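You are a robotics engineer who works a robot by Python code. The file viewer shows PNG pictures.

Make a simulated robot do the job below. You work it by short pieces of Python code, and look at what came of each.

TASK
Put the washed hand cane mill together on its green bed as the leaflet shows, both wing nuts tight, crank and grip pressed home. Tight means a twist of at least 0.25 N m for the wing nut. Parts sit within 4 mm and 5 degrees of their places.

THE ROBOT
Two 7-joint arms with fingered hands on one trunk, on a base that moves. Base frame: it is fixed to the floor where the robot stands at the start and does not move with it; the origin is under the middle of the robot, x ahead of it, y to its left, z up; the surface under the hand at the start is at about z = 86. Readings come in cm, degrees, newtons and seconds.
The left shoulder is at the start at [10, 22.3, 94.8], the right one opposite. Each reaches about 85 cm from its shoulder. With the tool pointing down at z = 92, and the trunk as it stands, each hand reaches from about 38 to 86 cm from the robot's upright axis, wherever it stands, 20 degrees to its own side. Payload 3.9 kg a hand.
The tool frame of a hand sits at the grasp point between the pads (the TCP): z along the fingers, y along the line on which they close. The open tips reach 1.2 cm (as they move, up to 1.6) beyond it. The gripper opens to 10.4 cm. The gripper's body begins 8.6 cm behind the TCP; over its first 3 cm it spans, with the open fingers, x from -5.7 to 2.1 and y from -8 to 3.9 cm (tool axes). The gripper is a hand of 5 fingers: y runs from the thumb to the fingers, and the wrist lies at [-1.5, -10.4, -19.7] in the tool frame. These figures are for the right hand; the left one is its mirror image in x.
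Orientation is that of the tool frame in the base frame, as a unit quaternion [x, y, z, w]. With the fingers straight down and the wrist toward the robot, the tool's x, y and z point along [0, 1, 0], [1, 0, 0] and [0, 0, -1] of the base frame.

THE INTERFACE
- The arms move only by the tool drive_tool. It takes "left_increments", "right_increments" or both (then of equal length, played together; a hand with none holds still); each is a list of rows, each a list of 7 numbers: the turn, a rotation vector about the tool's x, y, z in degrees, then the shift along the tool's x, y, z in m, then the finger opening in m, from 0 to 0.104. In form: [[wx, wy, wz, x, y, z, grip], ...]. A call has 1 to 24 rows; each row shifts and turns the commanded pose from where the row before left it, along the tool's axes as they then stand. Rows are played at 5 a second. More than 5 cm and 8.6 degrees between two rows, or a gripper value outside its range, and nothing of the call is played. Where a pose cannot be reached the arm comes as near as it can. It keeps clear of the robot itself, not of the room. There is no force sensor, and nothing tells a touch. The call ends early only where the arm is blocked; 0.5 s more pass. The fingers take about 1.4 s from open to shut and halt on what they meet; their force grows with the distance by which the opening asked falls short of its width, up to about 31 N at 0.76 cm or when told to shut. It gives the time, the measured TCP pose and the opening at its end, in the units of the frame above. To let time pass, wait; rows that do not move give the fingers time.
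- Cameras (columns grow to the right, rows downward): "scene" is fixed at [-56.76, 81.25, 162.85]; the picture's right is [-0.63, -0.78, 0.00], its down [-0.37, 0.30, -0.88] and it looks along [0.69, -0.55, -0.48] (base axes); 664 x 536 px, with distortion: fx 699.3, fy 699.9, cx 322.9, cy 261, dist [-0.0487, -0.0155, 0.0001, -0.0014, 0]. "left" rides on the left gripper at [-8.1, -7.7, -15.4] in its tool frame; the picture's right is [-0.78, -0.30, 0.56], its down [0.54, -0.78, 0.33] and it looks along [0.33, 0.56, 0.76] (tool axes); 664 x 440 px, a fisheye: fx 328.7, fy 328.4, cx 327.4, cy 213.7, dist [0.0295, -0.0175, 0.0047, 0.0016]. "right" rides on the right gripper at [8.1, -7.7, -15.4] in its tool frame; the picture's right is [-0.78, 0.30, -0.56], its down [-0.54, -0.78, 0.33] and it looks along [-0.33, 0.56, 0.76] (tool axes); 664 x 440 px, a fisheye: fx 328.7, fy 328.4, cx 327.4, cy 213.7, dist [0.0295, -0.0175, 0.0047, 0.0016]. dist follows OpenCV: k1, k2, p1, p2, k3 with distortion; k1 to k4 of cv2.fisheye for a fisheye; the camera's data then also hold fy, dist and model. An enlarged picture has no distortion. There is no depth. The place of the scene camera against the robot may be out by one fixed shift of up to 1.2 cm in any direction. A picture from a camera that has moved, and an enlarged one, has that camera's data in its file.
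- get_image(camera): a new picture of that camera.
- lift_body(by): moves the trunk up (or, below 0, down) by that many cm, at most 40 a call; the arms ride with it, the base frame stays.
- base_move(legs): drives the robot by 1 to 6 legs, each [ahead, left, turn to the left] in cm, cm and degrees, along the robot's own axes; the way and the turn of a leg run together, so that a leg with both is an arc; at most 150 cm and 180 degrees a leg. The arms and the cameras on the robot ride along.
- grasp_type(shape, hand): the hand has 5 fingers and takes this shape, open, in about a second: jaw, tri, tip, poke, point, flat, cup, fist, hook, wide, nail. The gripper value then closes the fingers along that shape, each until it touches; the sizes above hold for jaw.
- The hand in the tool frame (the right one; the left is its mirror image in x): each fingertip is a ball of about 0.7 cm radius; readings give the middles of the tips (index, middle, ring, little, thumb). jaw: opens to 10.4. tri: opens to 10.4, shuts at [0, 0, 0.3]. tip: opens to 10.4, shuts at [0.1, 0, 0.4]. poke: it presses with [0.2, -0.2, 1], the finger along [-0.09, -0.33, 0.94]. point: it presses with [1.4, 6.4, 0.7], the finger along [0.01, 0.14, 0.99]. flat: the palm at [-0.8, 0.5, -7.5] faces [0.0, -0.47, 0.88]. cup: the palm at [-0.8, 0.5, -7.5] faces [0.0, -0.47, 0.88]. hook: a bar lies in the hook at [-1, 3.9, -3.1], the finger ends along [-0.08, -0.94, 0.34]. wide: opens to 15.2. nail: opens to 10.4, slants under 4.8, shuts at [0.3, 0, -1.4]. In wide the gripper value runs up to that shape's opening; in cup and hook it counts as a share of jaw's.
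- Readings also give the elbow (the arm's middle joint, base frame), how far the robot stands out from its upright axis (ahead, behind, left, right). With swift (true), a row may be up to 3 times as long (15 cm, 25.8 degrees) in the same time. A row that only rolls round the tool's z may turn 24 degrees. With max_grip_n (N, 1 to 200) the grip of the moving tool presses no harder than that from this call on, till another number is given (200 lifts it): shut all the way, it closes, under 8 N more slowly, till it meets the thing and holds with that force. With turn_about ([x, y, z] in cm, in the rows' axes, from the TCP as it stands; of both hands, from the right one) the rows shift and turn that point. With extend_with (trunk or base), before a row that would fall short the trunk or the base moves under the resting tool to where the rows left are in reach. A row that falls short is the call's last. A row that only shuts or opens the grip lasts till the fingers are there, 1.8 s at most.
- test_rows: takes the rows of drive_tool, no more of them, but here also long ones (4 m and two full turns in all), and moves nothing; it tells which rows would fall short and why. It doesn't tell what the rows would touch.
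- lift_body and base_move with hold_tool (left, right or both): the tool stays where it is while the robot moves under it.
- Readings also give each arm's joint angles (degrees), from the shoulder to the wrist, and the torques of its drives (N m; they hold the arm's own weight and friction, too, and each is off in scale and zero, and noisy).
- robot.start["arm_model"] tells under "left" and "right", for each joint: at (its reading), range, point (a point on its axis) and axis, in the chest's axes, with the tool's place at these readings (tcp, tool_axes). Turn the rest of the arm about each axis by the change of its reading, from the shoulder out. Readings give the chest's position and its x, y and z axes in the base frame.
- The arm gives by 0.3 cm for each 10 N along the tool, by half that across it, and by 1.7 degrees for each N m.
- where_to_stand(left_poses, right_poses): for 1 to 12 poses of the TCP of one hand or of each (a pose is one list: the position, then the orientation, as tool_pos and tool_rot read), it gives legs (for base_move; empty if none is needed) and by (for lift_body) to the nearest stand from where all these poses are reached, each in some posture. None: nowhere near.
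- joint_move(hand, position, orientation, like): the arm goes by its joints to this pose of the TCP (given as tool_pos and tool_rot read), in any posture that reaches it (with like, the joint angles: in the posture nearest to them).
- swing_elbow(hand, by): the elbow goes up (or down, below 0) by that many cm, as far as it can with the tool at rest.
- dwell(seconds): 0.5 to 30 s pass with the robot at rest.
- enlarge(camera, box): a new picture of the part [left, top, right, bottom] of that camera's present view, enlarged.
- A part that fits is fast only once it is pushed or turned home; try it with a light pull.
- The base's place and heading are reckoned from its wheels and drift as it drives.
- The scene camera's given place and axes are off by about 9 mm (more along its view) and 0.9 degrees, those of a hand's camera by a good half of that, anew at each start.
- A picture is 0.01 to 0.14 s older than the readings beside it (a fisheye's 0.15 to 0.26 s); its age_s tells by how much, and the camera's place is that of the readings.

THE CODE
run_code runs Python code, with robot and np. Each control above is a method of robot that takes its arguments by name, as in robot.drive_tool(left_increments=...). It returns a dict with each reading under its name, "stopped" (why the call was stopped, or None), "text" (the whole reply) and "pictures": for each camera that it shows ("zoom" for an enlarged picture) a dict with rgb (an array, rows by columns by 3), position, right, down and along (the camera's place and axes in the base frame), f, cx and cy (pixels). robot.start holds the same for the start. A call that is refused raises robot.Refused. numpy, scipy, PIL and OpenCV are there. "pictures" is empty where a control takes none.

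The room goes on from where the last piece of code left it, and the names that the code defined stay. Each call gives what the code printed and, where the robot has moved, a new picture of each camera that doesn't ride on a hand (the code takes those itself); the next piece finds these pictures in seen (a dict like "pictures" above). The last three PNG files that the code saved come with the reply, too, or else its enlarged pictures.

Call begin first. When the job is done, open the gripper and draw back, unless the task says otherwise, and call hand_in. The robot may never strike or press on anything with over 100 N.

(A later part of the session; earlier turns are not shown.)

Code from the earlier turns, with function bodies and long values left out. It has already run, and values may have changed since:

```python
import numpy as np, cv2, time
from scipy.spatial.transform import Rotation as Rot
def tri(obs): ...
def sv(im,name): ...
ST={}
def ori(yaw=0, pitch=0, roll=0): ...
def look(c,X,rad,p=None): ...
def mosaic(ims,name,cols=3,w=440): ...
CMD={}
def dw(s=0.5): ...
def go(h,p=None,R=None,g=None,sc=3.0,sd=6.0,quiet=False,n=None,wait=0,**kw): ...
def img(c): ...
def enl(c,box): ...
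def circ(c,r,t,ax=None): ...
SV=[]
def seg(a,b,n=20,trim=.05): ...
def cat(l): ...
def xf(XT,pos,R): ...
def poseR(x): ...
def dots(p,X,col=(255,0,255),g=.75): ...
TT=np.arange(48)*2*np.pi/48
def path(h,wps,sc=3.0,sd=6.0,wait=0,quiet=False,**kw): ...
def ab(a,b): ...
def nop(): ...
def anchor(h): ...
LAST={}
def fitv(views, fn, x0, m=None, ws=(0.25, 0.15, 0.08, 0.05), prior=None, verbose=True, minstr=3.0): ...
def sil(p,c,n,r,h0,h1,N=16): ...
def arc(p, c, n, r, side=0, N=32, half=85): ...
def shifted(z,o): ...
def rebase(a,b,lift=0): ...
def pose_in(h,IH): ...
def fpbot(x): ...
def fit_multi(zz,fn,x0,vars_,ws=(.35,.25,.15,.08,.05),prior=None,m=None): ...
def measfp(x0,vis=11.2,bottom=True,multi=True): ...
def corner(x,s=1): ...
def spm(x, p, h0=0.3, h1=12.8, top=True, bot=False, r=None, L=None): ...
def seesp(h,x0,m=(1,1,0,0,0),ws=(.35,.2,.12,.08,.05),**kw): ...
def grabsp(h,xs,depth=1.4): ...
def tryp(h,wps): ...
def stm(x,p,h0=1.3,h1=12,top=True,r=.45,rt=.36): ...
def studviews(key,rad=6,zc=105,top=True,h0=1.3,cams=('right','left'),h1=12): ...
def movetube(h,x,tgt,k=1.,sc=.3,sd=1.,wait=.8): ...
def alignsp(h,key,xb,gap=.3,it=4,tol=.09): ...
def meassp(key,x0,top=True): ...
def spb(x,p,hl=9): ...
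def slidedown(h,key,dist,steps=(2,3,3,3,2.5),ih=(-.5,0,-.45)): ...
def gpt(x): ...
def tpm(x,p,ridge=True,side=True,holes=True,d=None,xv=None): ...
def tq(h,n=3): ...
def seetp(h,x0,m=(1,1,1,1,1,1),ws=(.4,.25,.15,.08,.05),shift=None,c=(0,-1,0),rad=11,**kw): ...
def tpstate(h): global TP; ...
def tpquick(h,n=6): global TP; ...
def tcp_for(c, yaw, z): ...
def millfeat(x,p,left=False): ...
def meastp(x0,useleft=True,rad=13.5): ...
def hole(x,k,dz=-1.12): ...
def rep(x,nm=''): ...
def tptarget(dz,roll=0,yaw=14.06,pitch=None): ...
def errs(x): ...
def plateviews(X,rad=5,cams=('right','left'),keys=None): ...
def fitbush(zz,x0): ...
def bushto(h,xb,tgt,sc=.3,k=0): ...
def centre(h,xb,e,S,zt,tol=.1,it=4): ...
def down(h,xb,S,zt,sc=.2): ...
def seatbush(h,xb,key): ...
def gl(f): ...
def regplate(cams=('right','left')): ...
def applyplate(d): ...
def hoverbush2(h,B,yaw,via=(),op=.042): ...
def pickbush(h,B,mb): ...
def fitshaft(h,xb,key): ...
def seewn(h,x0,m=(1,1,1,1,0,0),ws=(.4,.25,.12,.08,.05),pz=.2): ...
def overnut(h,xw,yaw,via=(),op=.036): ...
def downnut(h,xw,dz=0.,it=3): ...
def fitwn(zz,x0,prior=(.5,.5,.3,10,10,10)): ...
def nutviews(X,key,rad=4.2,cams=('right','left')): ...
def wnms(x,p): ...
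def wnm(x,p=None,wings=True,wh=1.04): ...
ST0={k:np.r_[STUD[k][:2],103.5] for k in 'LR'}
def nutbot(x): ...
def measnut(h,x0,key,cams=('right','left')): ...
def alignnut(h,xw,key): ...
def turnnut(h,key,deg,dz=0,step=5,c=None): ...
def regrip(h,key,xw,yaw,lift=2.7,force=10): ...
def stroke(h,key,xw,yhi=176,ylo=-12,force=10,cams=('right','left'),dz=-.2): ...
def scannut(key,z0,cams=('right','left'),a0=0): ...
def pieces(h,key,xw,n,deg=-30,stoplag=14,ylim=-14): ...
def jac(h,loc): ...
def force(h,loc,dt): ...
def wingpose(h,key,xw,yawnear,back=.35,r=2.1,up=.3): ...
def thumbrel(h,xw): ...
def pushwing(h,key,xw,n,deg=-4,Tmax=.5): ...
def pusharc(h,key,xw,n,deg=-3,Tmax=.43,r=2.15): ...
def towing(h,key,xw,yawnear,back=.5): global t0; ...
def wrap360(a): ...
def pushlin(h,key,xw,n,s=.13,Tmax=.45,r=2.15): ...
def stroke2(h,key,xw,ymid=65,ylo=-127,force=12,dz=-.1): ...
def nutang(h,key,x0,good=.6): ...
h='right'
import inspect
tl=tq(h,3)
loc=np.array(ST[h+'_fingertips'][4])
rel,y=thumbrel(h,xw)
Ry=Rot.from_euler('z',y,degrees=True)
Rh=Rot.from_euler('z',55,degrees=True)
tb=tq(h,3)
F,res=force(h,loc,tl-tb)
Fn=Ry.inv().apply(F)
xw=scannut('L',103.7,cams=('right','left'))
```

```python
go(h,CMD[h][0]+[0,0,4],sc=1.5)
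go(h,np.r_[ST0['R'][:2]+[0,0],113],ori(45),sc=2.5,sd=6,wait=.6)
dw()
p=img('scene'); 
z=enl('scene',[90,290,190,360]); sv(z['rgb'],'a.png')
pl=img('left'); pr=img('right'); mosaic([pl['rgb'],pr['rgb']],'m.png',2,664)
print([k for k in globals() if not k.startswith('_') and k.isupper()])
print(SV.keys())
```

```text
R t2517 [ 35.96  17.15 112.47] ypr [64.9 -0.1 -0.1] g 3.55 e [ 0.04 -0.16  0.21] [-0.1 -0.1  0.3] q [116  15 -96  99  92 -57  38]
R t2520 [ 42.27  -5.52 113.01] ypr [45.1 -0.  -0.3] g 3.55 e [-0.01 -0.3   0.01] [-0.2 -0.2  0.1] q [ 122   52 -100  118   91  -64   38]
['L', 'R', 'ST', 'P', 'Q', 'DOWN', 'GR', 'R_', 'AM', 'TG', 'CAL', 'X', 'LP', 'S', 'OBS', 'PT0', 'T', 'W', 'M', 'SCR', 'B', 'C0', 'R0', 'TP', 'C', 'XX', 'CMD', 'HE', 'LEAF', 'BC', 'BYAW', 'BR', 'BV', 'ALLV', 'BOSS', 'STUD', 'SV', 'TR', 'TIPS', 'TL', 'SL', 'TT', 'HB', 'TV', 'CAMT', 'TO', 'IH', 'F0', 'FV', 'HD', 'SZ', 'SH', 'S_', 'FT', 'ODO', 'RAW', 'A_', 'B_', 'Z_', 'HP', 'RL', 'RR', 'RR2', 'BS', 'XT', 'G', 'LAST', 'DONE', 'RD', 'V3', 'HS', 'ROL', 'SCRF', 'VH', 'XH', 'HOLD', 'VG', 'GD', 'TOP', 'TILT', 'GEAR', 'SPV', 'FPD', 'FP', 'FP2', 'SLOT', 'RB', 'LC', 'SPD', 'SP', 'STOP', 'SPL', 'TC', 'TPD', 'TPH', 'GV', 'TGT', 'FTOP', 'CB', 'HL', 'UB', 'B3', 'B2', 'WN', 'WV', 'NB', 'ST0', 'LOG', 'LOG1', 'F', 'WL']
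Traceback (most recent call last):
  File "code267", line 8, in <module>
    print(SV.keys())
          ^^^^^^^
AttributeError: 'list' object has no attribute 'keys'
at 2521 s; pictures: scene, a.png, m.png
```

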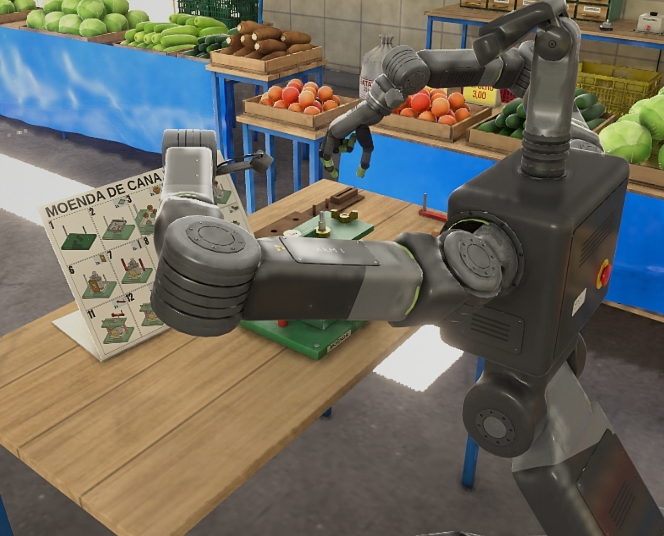

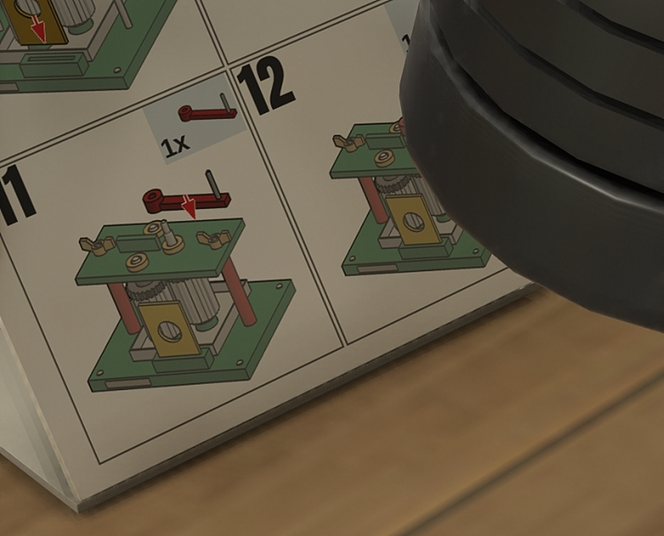

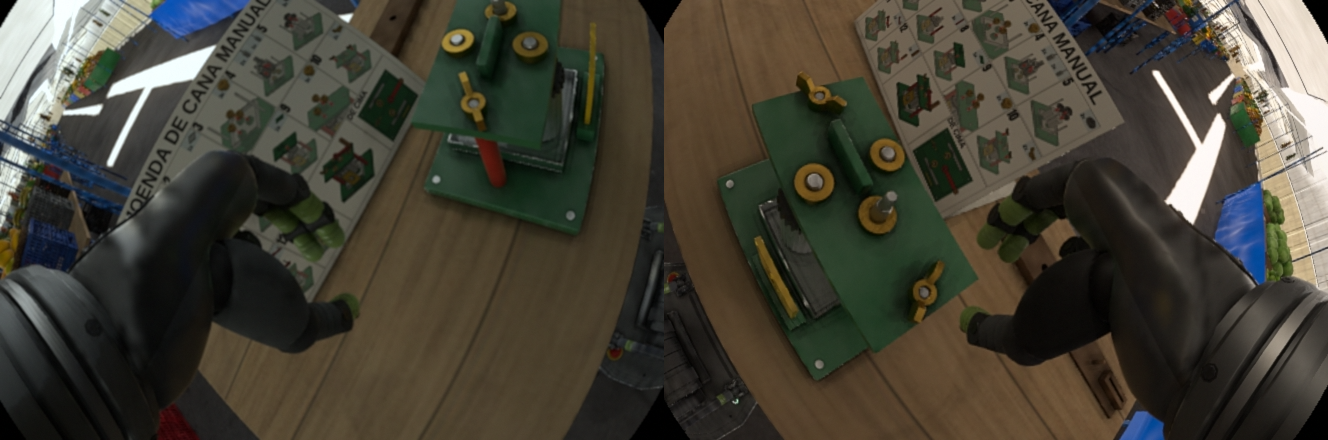

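```python
z1=enl('left',[345,55,435,145]); z2=enl('left',[305,130,395,220]); z3=enl('right',[235,120,325,210])
mosaic([z1['rgb'],z2['rgb'],z3['rgb']],'a.png',3,600)
xr=scannut('R',103.7,cams=('right',))
```

```text
right off [0.03 0.14 0.01] 0.32
  nut [ 42.28  -5.24 103.72  45.1    0.     0.  ] inl 0.85 gap 0.15
at 2521 s; pictures: a.png, m.png
```

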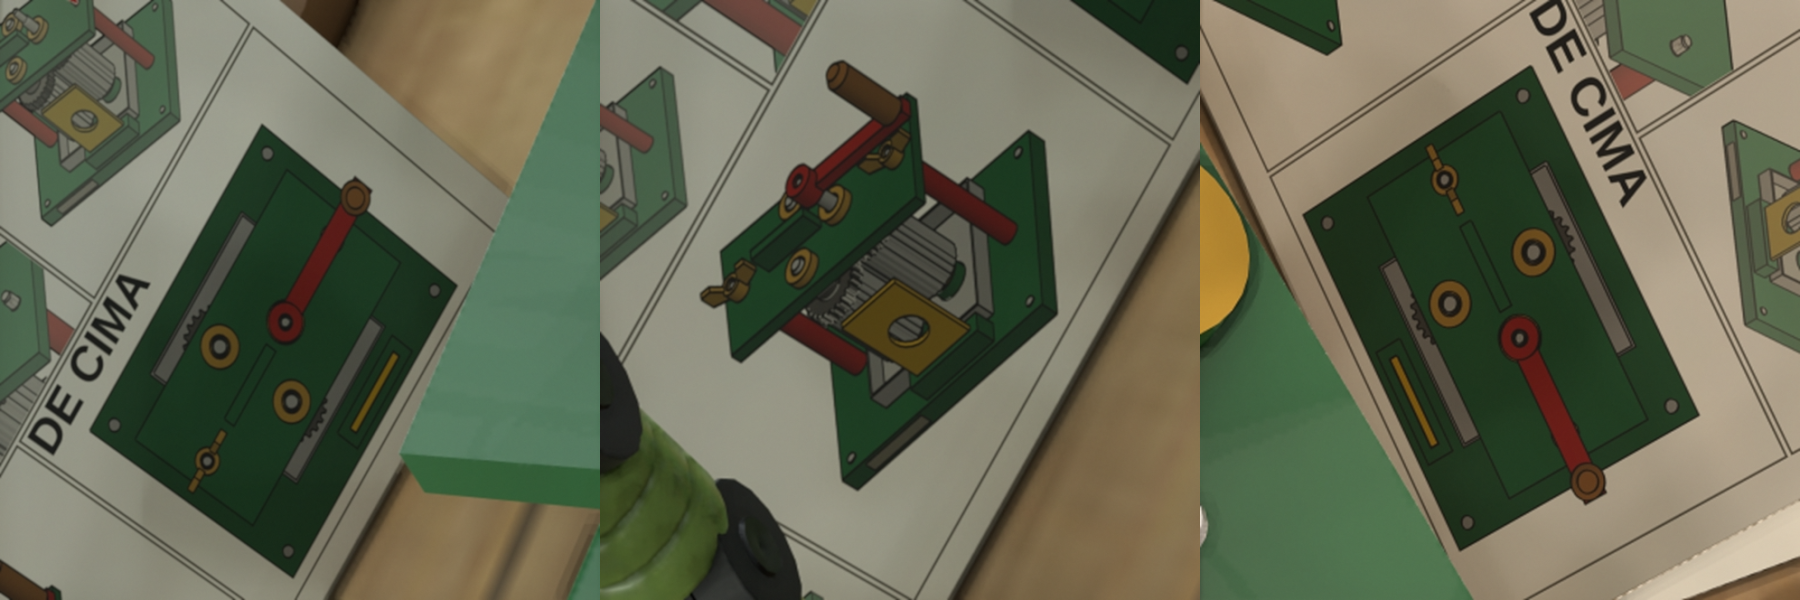

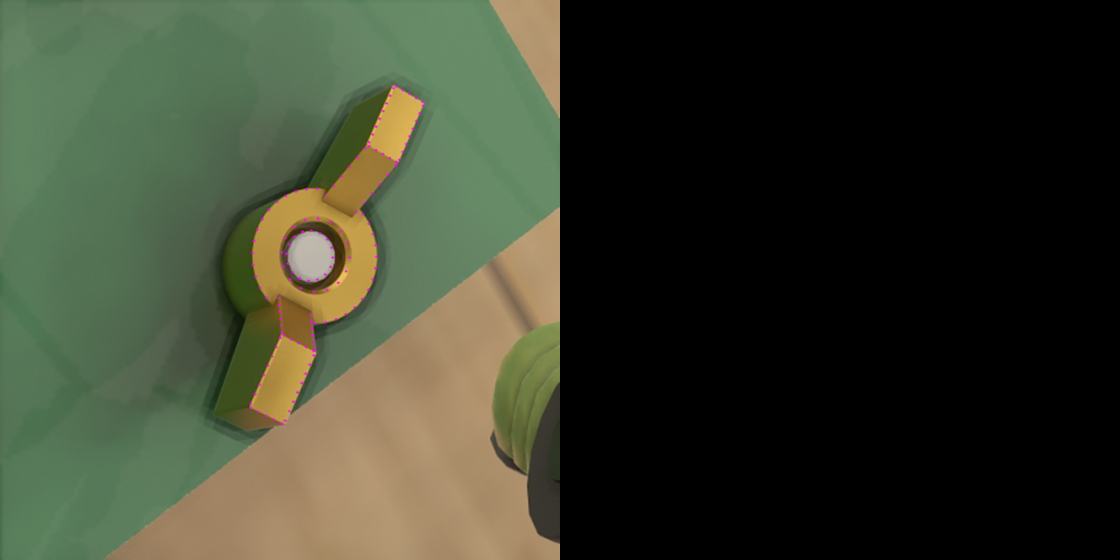

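```python
go(h,np.r_[ST0['R'][:2],109],ori(90),sc=2,sd=7,quiet=True)
xr=towing(h,'R',xr,135)
xr=pushlin(h,'R',xr,13,s=.17,Tmax=.33)
```

```text
R t2525 [ 40.12  -6.08 109.2 ] ypr [135.2  -0.   -0.1] g 3.55 e [ 0.  -0.1  0.2] [ 0.  -0.1  0.1] q [101  43 -87  91 132 -87 -70]
R t2528 [ 40.44  -6.14 104.01] ypr [135.1   0.    0.1] g 3.55 e [ 0.19 -0.36 -0.12] [-0.   0.1 -0.1] q [ 96  43 -89  92 129 -83 -73]
[ 42.19  -5.04 103.75  45.48   0.     0.  ] [-2.02  2.08 -0.03]
[ 42.27  -5.08 103.74  45.65   0.     0.  ] (array([-1.1 ,  2.15,  0.47]), np.float64(135.65450858453463))
hand 135.1 nut 45.4 thumb [-1.28  2.24  0.37] F [ 0.3  0.2 -0.3] T 0.01 lag [ 0.15 -0.45  0.08] [-0.01, -2.63, 0.23] 0.36
hand 135.1 nut 45.6 thumb [-1.1   2.23  0.18] F [ 1.1 -0.  -0.4] T 0.03 lag [ 0.12 -0.33  0.06] [0.03, -2.74, 0.36] 0.37
hand 135.1 nut 45.5 thumb [-0.96  2.02  0.28] F [2.2 0.4 0.1] T 0.05 lag [ 0.18 -0.34  0.12] [0.03, -2.74, 0.36] 0.36
hand 135.0 nut 45.4 thumb [-0.76  2.26  0.45] F [ 5.5  0.3 -0.9] T 0.13 lag [ 0.22 -0.36  0.22] [0.02, -2.7, 0.28] 0.38
hand 135.1 nut 45.5 thumb [-0.63  2.22  0.26] F [ 9.  -0.4 -2.8] T 0.20 lag [ 0.2  -0.43  0.05] [0.02, -2.7, 0.28] 0.38
hand 135.1 nut 45.2 thumb [-0.63  2.22  0.24] F [11.4  0.4 -1.9] T 0.26 lag [ 0.28 -0.57  0.05] [0.02, -2.7, 0.28] 0.32
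hand 135.0 nut 44.8 thumb [-0.67  2.28  0.2 ] F [14.3 -0.5 -3.4] T 0.33 lag [ 0.39 -0.7   0.03] [0.02, -2.7, 0.28] 0.38
hand 135.0 nut 44.8 thumb [-0.84  2.24  0.25] F [15.9  0.5 -3.2] T 0.36 lag [ 0.66 -0.96  0.08] [0.02, -2.7, 0.28] 0.32
at 2548 s; pictures: scene, m.png
```

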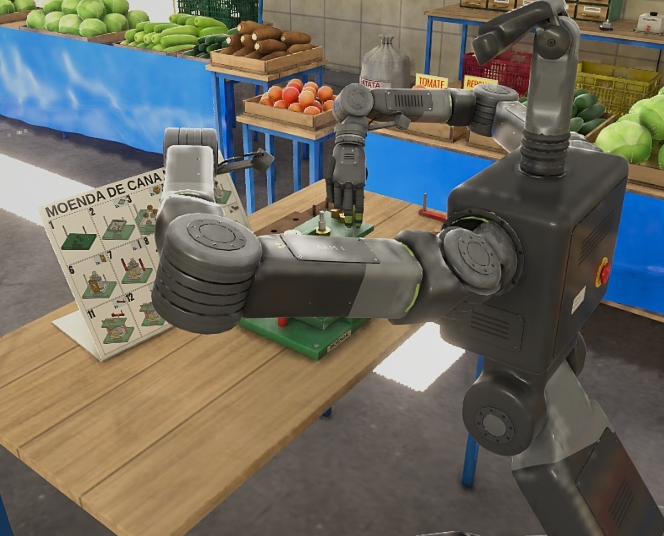

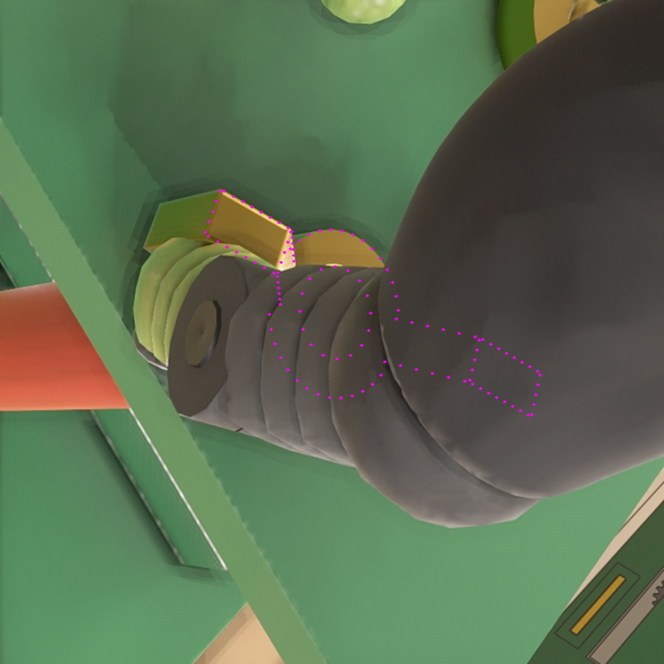

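```python
rel,y=thumbrel(h,xr); Ry=Rot.from_euler('z',y,degrees=True)
go(h,CMD[h][0]+Ry.apply([-1.9,0,0]),sc=.25,wait=.5)
go(h,CMD[h][0]+[0,0,8],sc=1,wait=.5)
path(h,[(np.r_[ab(43,-17)[:2],113],ori(88)),(np.r_[ab(46,-22)[:2],114],ori(40))],sd=7,wait=.5)
anchor('left'); go('left',np.r_[ab(41,16)[:2],112],ori(-22),sc=1.5,wait=.5)
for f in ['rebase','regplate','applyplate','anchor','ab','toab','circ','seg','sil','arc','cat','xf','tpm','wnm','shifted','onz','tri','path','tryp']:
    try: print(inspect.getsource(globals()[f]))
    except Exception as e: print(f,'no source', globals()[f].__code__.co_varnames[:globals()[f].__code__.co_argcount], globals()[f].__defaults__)
print(np.round(ST['right_fingertips'],1)); print(ST.keys())
dw(); pl=img('left'); pr=img('right'); mosaic([pl['rgb'],pr['rgb']],'m.png',2,664)
```

```text
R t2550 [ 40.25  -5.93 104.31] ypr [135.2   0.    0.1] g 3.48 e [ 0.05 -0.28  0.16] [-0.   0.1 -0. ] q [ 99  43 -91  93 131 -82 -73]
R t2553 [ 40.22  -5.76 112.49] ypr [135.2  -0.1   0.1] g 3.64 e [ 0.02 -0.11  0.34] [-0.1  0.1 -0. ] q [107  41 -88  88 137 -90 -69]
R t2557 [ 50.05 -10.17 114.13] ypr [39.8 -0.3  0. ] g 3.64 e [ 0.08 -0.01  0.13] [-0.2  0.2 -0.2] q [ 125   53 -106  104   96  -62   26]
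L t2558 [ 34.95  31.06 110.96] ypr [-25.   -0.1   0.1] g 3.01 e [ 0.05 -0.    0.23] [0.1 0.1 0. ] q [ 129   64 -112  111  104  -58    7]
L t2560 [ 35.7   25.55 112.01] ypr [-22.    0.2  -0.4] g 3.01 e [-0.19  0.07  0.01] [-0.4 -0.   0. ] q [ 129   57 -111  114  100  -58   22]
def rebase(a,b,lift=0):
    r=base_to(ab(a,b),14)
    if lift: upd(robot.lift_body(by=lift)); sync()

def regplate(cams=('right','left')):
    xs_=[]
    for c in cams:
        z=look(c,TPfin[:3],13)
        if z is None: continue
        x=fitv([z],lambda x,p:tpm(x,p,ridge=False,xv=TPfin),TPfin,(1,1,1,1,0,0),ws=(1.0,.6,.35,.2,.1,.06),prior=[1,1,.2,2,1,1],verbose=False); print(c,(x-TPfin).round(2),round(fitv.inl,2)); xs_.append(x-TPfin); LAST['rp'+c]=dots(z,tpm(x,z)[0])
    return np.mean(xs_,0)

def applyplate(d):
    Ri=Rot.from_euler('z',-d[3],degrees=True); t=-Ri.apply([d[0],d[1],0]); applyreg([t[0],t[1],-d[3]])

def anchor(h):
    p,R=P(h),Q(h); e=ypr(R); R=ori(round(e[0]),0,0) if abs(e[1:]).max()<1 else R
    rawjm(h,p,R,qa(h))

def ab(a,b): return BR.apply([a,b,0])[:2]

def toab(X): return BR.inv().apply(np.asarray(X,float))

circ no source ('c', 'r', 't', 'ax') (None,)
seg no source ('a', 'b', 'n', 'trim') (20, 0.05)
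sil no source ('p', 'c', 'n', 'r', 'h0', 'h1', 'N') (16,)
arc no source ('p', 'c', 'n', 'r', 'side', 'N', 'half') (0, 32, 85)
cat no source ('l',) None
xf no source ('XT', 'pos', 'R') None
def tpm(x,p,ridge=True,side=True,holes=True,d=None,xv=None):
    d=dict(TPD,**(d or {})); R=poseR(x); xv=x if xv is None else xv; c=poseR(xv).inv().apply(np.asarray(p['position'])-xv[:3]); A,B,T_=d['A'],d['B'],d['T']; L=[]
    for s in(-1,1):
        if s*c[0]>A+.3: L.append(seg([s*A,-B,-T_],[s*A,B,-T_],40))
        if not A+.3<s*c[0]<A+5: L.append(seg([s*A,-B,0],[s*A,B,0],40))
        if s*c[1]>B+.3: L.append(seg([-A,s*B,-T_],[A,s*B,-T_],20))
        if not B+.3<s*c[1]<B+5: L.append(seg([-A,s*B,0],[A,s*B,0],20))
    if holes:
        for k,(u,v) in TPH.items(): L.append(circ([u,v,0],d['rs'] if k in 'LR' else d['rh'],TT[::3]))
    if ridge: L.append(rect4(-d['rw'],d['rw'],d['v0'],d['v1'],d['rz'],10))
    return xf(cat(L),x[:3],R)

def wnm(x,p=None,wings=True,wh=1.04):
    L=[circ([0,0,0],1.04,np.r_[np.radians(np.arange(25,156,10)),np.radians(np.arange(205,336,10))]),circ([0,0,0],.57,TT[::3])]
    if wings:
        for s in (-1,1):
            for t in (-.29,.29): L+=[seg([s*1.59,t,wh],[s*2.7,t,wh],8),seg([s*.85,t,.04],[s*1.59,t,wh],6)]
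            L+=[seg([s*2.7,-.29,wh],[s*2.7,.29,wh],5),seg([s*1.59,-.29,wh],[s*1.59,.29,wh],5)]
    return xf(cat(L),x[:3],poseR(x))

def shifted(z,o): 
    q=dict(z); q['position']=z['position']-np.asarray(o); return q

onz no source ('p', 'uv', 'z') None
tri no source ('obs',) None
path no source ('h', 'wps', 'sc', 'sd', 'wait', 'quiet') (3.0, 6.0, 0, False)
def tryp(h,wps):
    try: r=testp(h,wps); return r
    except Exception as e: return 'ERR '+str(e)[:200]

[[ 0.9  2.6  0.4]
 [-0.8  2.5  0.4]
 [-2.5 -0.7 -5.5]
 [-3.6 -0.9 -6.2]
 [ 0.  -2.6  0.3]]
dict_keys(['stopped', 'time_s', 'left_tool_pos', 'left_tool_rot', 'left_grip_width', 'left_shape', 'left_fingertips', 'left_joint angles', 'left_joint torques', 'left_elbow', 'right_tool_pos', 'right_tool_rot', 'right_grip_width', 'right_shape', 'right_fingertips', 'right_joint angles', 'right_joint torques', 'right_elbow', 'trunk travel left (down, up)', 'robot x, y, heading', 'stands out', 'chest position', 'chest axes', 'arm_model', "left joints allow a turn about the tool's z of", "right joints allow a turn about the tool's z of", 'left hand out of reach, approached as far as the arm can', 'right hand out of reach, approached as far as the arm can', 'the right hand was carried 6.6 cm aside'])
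at 2560 s; pictures: scene, m.png
```

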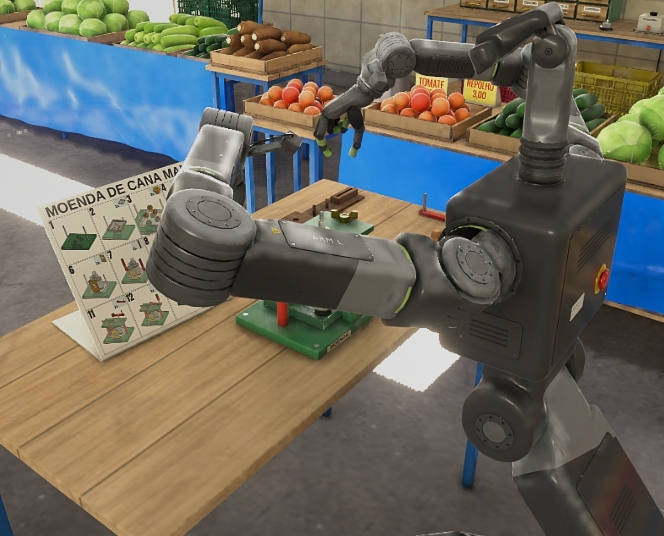

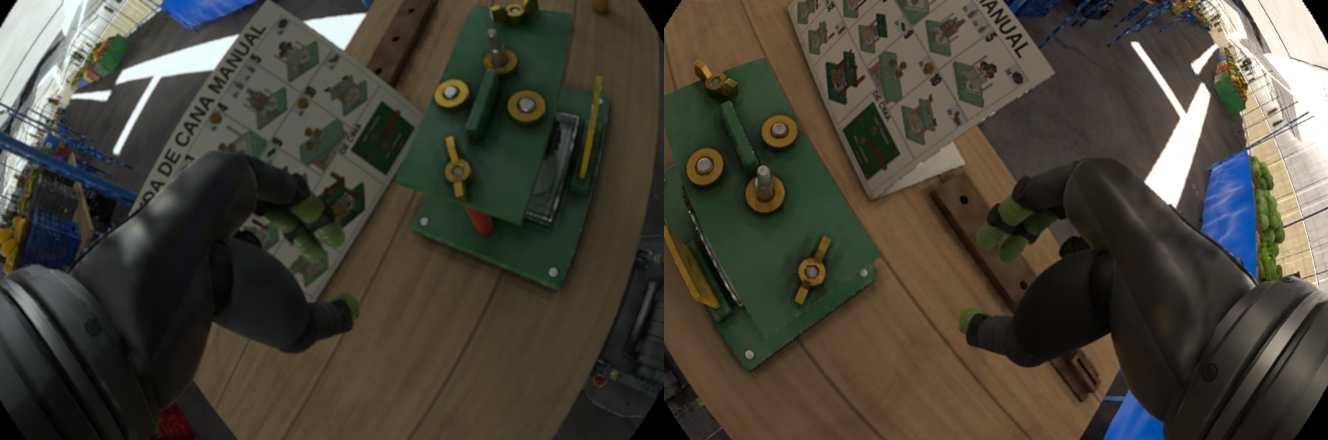

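```python
print(ST['chest position'],ST['trunk travel left (down, up)'])
for yaw in (60,90,110):
    print(yaw,str(tryp(h,[(np.r_[52,-45,108],ori(yaw)),(np.r_[52,-48,87.2],ori(yaw))]))[:400])
go(h,np.r_[49,-36,110],ori(50),sc=3,sd=6,wait=.6)
dw(); pr=img('right'); sv(pr['rgb'],'m.png')
```

```text
[ -5.1   -3.18 118.47] [-30.2, 9.0]
60 every row is in reach
90 every row is in reach
110 right hand would fall short: row 2 (row 2: joint 4 at its end (1 is at the shoulder); short by 2.1 cm and 0.0 degrees; the last pose is in reach with the trunk moved by -5.0 cm; with extend_with the robot looks for a place from which the rows are in reach)
R t2564 [ 49.09 -36.18 109.96] ypr [49.9  0.2  0.3] g 3.64 e [ 0.09 -0.18 -0.04] [ 0.4  0.1 -0.1] q [ 119   85 -100   93  110  -74  -27]
at 2564 s; pictures: scene, m.png
```

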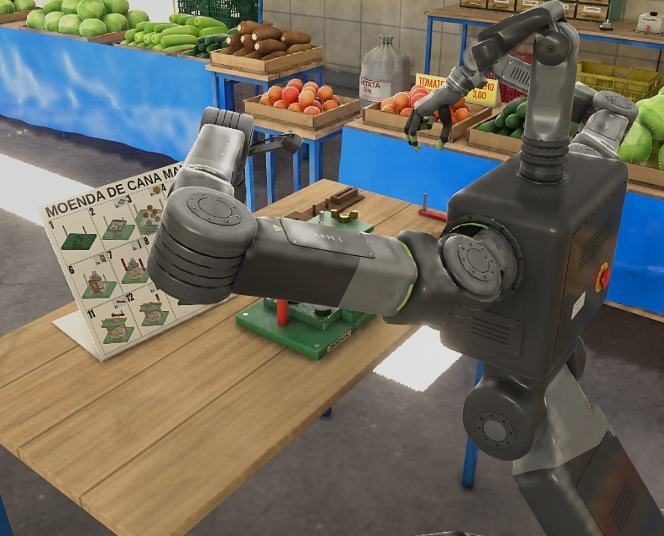

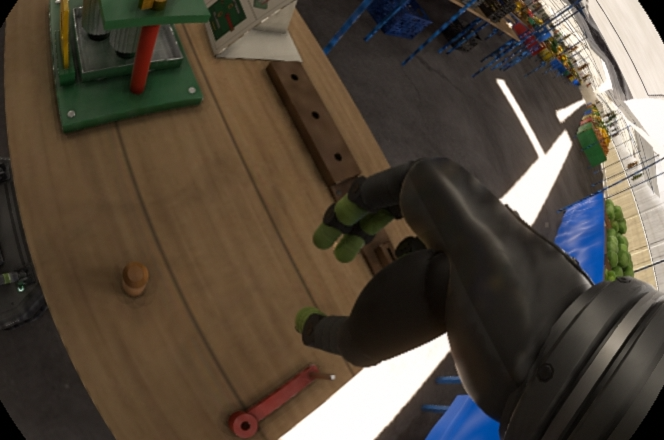

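```python
go('left',np.r_[ab(40,25)[:2],113],ori(-22),sc=2,wait=.5)
go(h,np.r_[ab(44,-14)[:2],115],ori(40),sc=3,wait=.5)
rebase(-3,-15,0)
anchor('left'); anchor('right')
go('left',np.r_[ab(41,16)[:2],112],ori(-22),sc=1.5,wait=.5)
go(h,np.r_[ab(46,-22)[:2],114],ori(40),sc=2,wait=.6)
dw(); d=regplate(); print(d); mosaic([LAST['rpright'],LAST['rpleft']],'m.png',2,600)
```

```text
L t2566 [ 32.71  33.85 113.06] ypr [-22.    0.1  -0.2] g 3.01 e [-0.02 -0.12  0.06] [-0.3 -0.   0. ] q [ 129   70 -108  111  104  -65    6]
R t2571 [ 46.22  -2.85 115.21] ypr [40.   0.1  0.2] g 3.64 e [0.14 0.04 0.21] [ 0.2  0.1 -0. ] q [ 126   44 -104  107   94  -63   40]
base [  0.68 -15.5   14.1 ] [54.1, 36.5, 59.5, 50.7]
L t2574 [ 36.75  21.34 113.15] ypr [-22.    0.1   0.1] g 3.01 e [-0.02  0.    0.01] [ 0.1 -0.1  0. ] q [ 126   70 -104  112  103  -66    7]
R t2575 [ 50.1  -15.36 115.34] ypr [40.  -0.   0.1] g 3.64 e [0.   0.06 0.04] [ 0.   0.1 -0. ] q [ 124   44 -102  107   93  -64   40]
L t2576 [ 35.99  25.33 111.91] ypr [-22.  -0.   0.] g 3.01 e [ 0.1  -0.15 -0.09] [0. 0. 0.] q [ 123   75 -102  109  104  -67   -1]
R t2578 [ 50.07 -10.07 114.11] ypr [40.  -0.   0.1] g 3.64 e [0.1  0.09 0.11] [ 0.   0.1 -0. ] q [ 122   35 -101  103   90  -63   45]
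right [ 0.17 -0.24  0.42 -0.14  0.    0.  ] 0.38
left [ 0.    0.24 -0.    0.    0.    0.  ] 0.5
[ 0.09  0.    0.21 -0.07  0.    0.  ]
at 2579 s; pictures: scene, m.png
```

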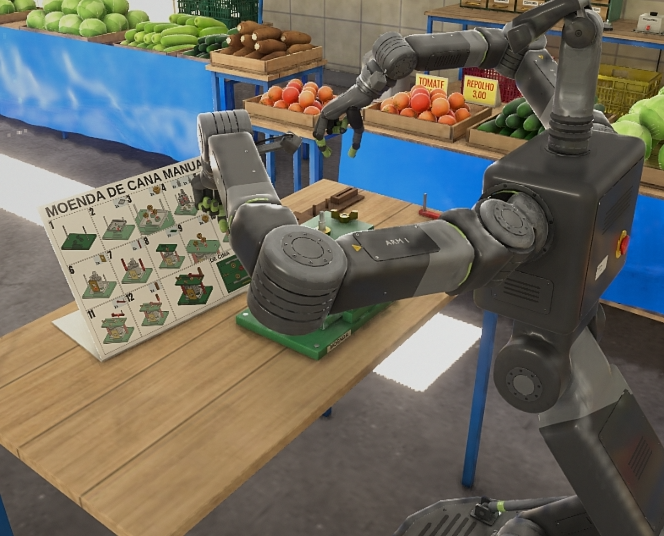

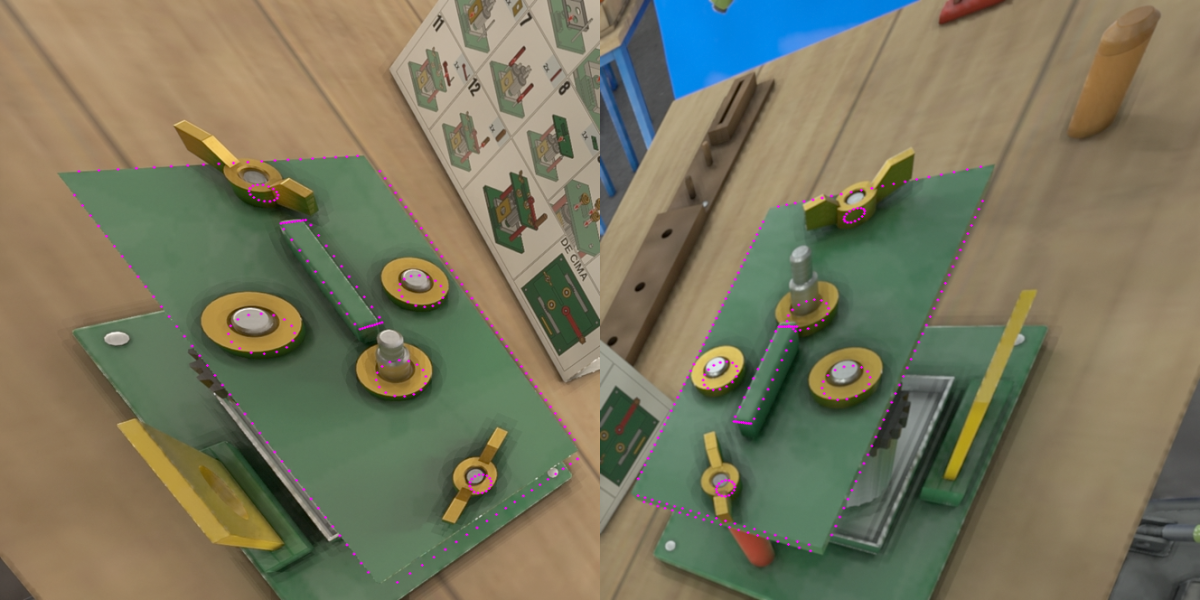

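```python
zs=plateviews(np.r_[40.46,2.02,105.5],3.2)
mosaic([z['rgb'] for z in zs],'a.png',2,600); SHV=zs
go(h,np.r_[50,-34,112],ori(50),sc=3.5,sd=6,quiet=True)
CV=[]
for pos,yaw in [((54,-52,104),60),((55,-54,99),90),((58,-56,100),25)]:
    go(h,np.array(pos,float),ori(yaw),sc=3,sd=7,wait=.6); dw()
    z=look('right',np.r_[53.5,-48.5,88],9.5); 
    if z is not None: CV.append(z)
mosaic([z['rgb'] for z in CV],'m.png',3,640)
```

```text
right off [ 0.03  0.17 -0.06] 0.52
   left off [ 0.34 -0.15 -0.38] 0.42
R t2584 [ 53.77 -52.12 104.21] ypr [60.   0.1  0. ] g 3.64 e [-0.23 -0.12  0.21] [ 0.1 -0.  -0. ] q [ 110   85 -101   84  118  -72  -49]
R t2587 [ 55.03 -53.9   98.88] ypr [89.9  0.1 -0.2] g 3.64 e [ 0.03  0.1  -0.12] [ 0.1 -0.2 -0.1] q [ 101   73 -104   62  132  -86  -90]
R t2590 [ 57.85 -55.97  99.99] ypr [25.2  0.3 -0.1] g 3.64 e [-0.15  0.03 -0.01] [ 0.1 -0.3  0.2] q [ 103   87 -101   87   99  -54  -14]
at 2591 s; pictures: scene, a.png, m.png
```

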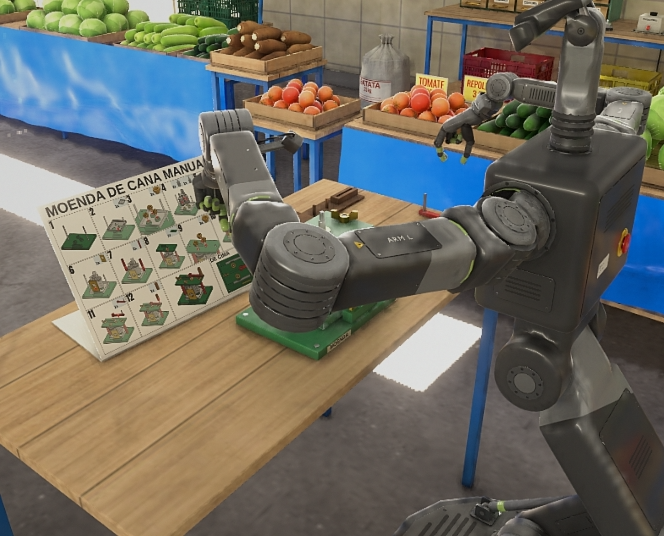

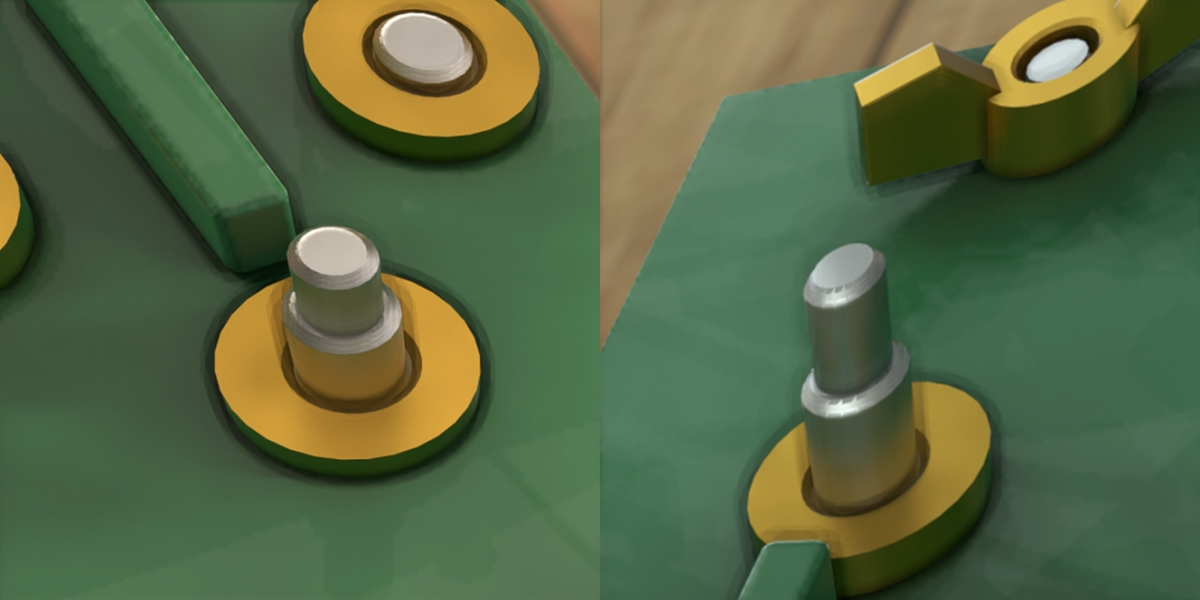

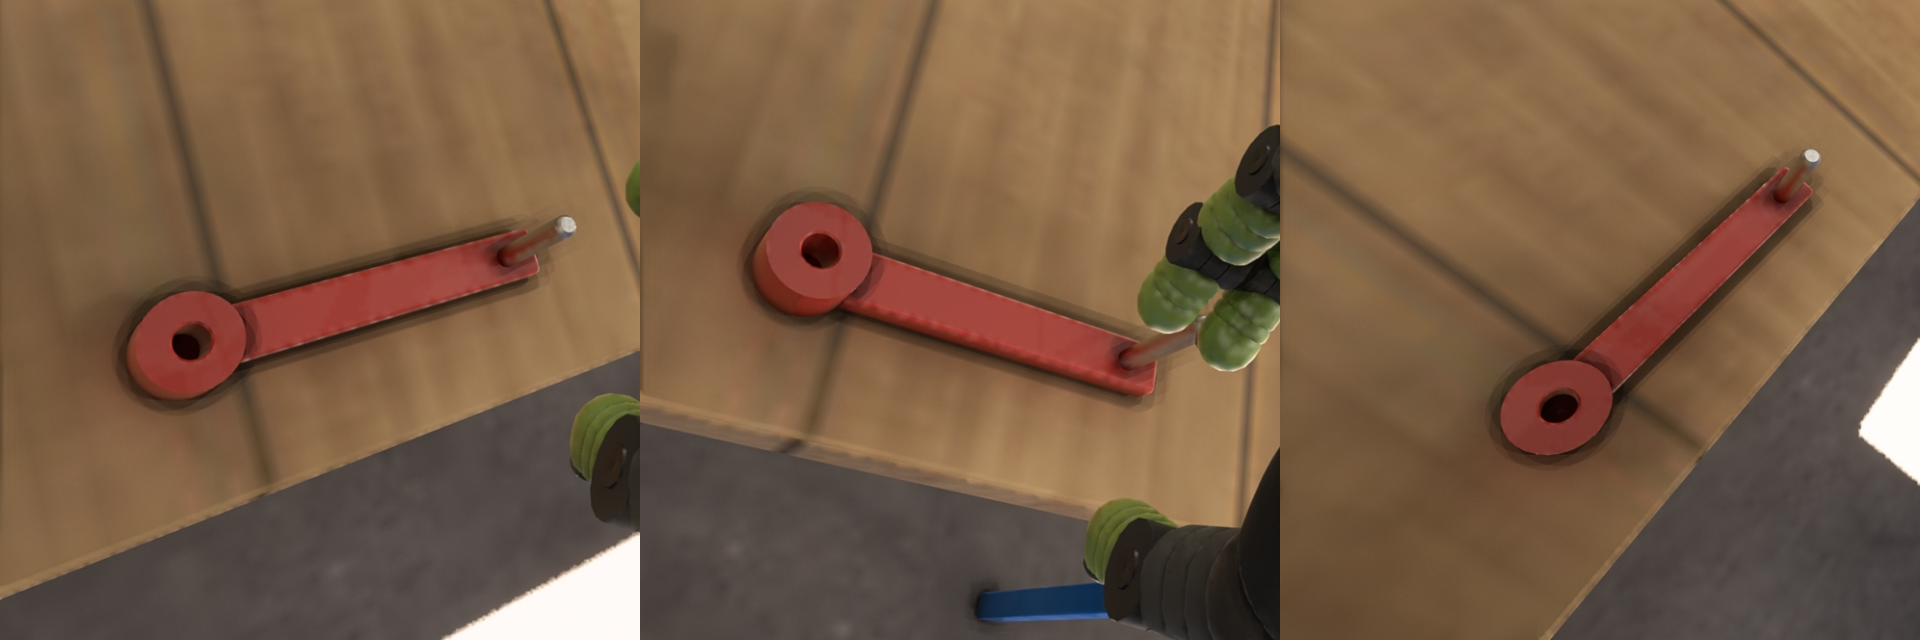

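```python
s=664/640; print([z['rgb'].shape for z in CV])
def T3(pts): return tri([(CV[i],np.array(uv)*s) for i,uv in pts])
print('hub',T3([(0,(192,341)),(1,(821-640,250)),(2,(1559-1280,406))]))
print('pin top',T3([(0,(567,226)),(2,(1812-1280,156))]))
print('pin base',T3([(0,(508,256)),(1,(1130-640,356)),(2,(1784-1280,193))]))
print('corner',T3([(0,(527,231)),(2,(1786-1280,168))]), T3([(0,(538,268)),(1,(1154-640,386)),(2,(1811-1280,189))]))
nop()
```

```text
[(664, 664, 3), (664, 664, 3), (664, 664, 3)]
hub (array([ 48.13, -49.9 ,  88.14]), [0.054, 0.122, 0.073])
pin top (array([ 58.86, -47.22,  92.1 ]), [0.018, 0.018])
pin base (array([ 58.83, -47.23,  87.68]), [0.042, 0.039, 0.008])
corner (array([ 59.46, -46.36,  88.03]), [0.025, 0.025]) (array([ 60.11, -47.66,  87.53]), [0.043, 0.098, 0.065])
at 2591 s; pictures: n.png
```

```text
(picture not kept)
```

```python
CK=dict(rh=1.6,hh=2.0,rb=.52,w=.8,ha=1.4,L=11.,e=11.9,rp=.35,zp=6.1)
def ckm(x,p,d=None,pin=True,arm=True,u0=1.8,u1=None,hub=True,side=True,xv=None,skip=None):
    # origin: hub axis at bottom face; local x along the arm
    d=dict(CK,**(d or {})); R=poseR(x); L=[]; xv=x if xv is None else xv
    if hub: L+=[circ([0,0,d['hh']],d['rh'],TT),circ([0,0,d['hh']],d['rb'],TT[::2])]
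    if arm:
        for s_ in (-1,1):
            if skip is None: L.append(seg([u0,s_*d['w'],d['ha']],[u1 or d['e'],s_*d['w'],d['ha']],30))
            else: L+=[seg([u0,s_*d['w'],d['ha']],[skip[0],s_*d['w'],d['ha']],10),seg([skip[1],s_*d['w'],d['ha']],[u1 or d['e'],s_*d['w'],d['ha']],14)]
        if u1 is None: L.append(seg([d['e'],-d['w'],d['ha']],[d['e'],d['w'],d['ha']],6))
    out=[xf(cat(L),x[:3],R)]
    n=R.apply([0,0,1])
    if pin:
        c=x[:3]+R.apply([d['L'],0,0]); out+=[sil(p,c,n,d['rp'],d['ha']+.3,d['zp']-.3,10),xf(circ([d['L'],0,d['zp']],d['rp']-.08,TT[::3]),x[:3],R)]
    if hub and side: out+=[arc(p,x[:3],n,d['rh'],-1,16,50)]
    return cat(out)
xc=np.r_[48.13,-49.9,86,14,0,0]
keys=['rh','hh','rb','w','ha','L','e','rp','zp']
# per-view offsets first, then shared sizes
offs=[np.zeros(3) for z in CV]
v=np.array([CK[k] for k in keys])
for it in range(3):
    V=[shifted(z,o) for z,o in zip(CV,offs)]
    y=fitv(V,lambda y,p:ckm(np.r_[y[0],y[1],86,y[2],0,0],p,dict(zip(keys,y[3:]))),np.r_[xc[0],xc[1],xc[3],v],ws=(.3,.2,.1,.06) if it==0 else (.12,.08,.05),prior=[.5,.5,3]+[.2]*9,verbose=False)
    xc[[0,1,3]]=y[:3]; v=y[3:]; print(y.round(2),fitv.inl)
    for i,z in enumerate(CV):
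        offs[i]=fitv([z],lambda o,p:ckm(xc+np.r_[o,0,0,0],p,dict(zip(keys,v))),offs[i],ws=(.2,.1,.06),prior=[.15,.15,.1],verbose=False)
    print(np.round(offs,2))
mosaic([dots(shifted(z,o),ckm(xc,shifted(z,o),dict(zip(keys,v)))[0]) for z,o in zip(CV,offs)],'m.png',3,640)
```

```text
[ 48.05 -49.9   14.13   1.49   2.24   0.53   0.92   0.98  11.27  12.42   0.38   5.95] 0.6754385964912281
[[-0.   -0.01  0.03]
 [ 0.14  0.09 -0.13]
 [-0.    0.   -0.04]]
[ 48.06 -49.9   14.12   1.49   2.17   0.53   0.93   0.97  11.23  12.52   0.38   6.02] 0.724561403508772
[[ 0.   -0.    0.02]
 [ 0.17  0.11 -0.18]
 [-0.01  0.01 -0.06]]
[ 48.06 -49.9   14.08   1.5    2.12   0.53   0.93   0.99  11.21  12.5    0.38   6.06] 0.7631578947368421
[[ 0.01 -0.    0.01]
 [ 0.17  0.11 -0.18]
 [-0.01  0.01 -0.11]]
at 2591 s; pictures: m.png
```

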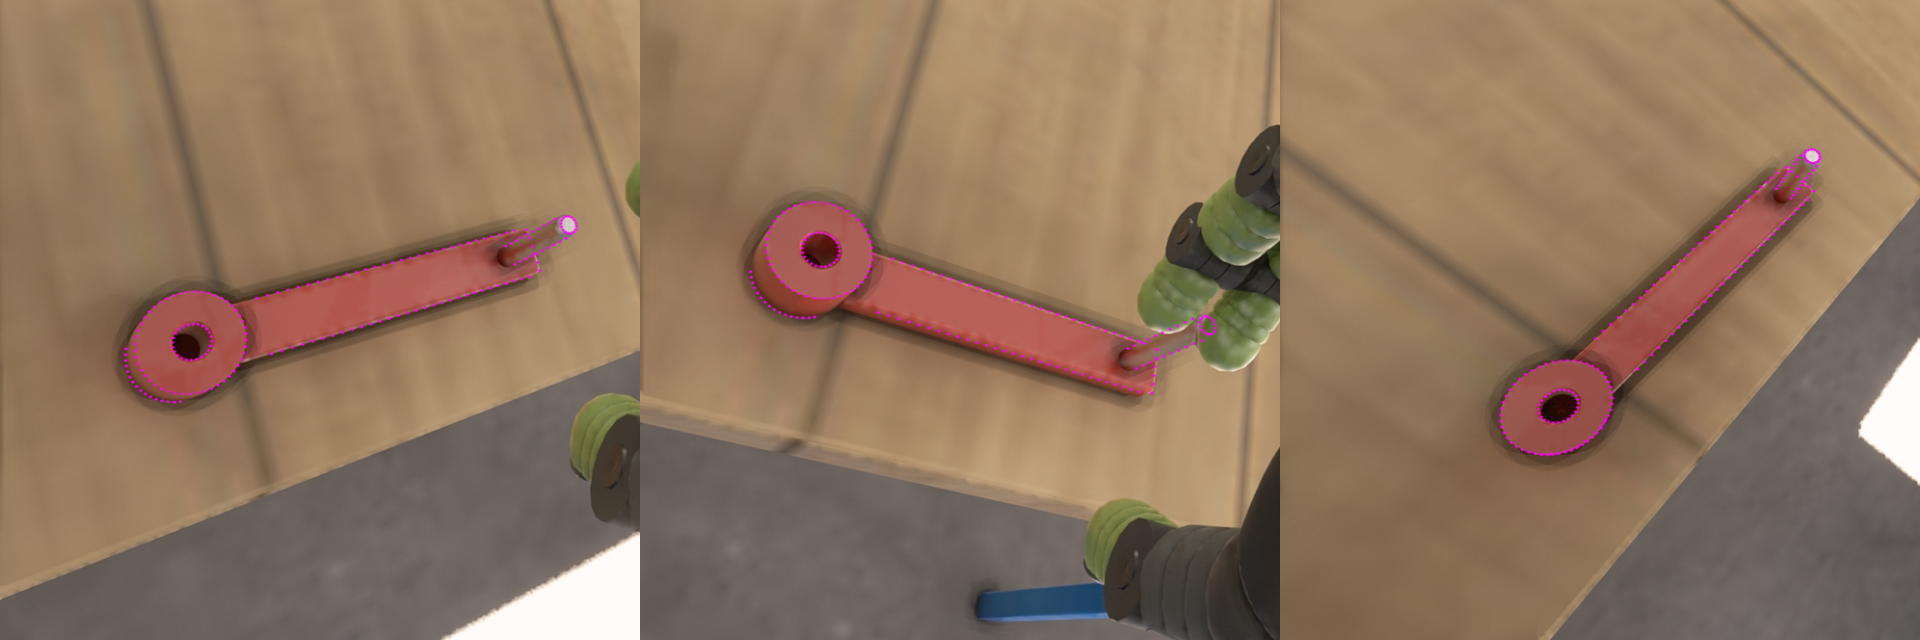

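```python
wps=[(np.r_[61,-65,99],ori(75)),(np.r_[61,-65,92],ori(85))]
print(tryp(h,wps))
path(h,wps,wait=.6); dw()
z=look('right',np.r_[53.5,-48.5,88],9); z2=look('right',np.r_[50,-49.5,87],4.5); z3=look('right',np.r_[58,-47.5,88.5],4.5)
CV.append(z); offs.append(np.zeros(3))
mosaic([z['rgb'],z2['rgb'],z3['rgb']],'m.png',3,640)
```

```text
right hand would fall short: row 1, 2 (row 1: the arm is stretched; short by 1.0 cm and 5.0 degrees; no clear posture reaches the last pose from here; it does with the base 7.1 cm ahead and -7.1 to the left; it does with the tool turned by [-23.0, -19.0, 0.0] degrees about the base axes; with extend_with the robot looks for a place from which the rows are in reach)
Traceback (most recent call last):
  File "code276", line 3, in <module>
    path(h,wps,wait=.6); dw()
    ~~~~^^^^^^^^^^^^^^^
RuntimeError: right hand would fall short: row 1, 2 (row 1: the arm is stretched; short by 1.0 cm and 5.0 degrees; no clear posture reaches the last pose from here; it does with the base 7.1 cm ahead and -7.1 to the left; it does with the tool turned by [-23.0, -19.0, 0.0] degrees about the base axes; with extend_with the robot looks for a place from which the rows are in reach)
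at 2591 s; pictures: scene
```

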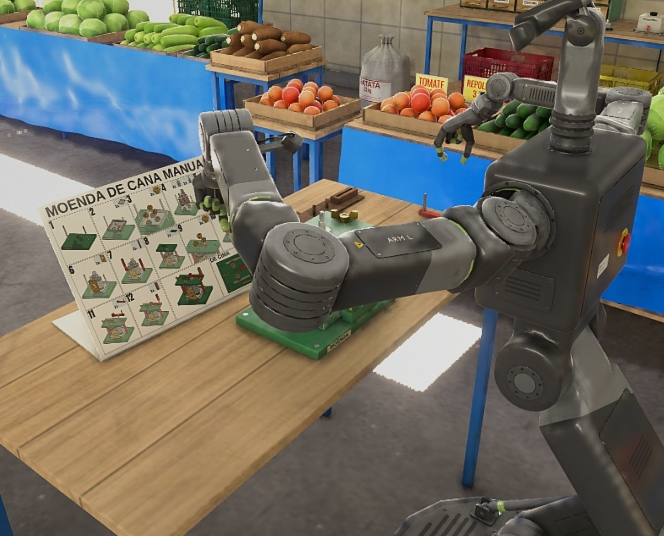

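```python
for wps in ([(np.r_[52.5,-48.8,98],ori(104)),(np.r_[52.5,-48.8,87],ori(104))],[(np.r_[54,-60,99],ori(70)),(np.r_[54,-61,91],ori(75))],[(np.r_[52,-59,99],ori(80)),(np.r_[52,-59,91],ori(90))]):
    print(tryp(h,wps)[:300])
p=img('scene'); z=enl('scene',[405,180,465,230]); z2=look('left',np.r_[53.5,-48.5,88],7); mosaic([z['rgb']]+([z2['rgb']] if z2 else []),'m.png',2,640)
```

```text
every row is in reach
every row is in reach
every row is in reach
at 2591 s; pictures: scene, m.png
```

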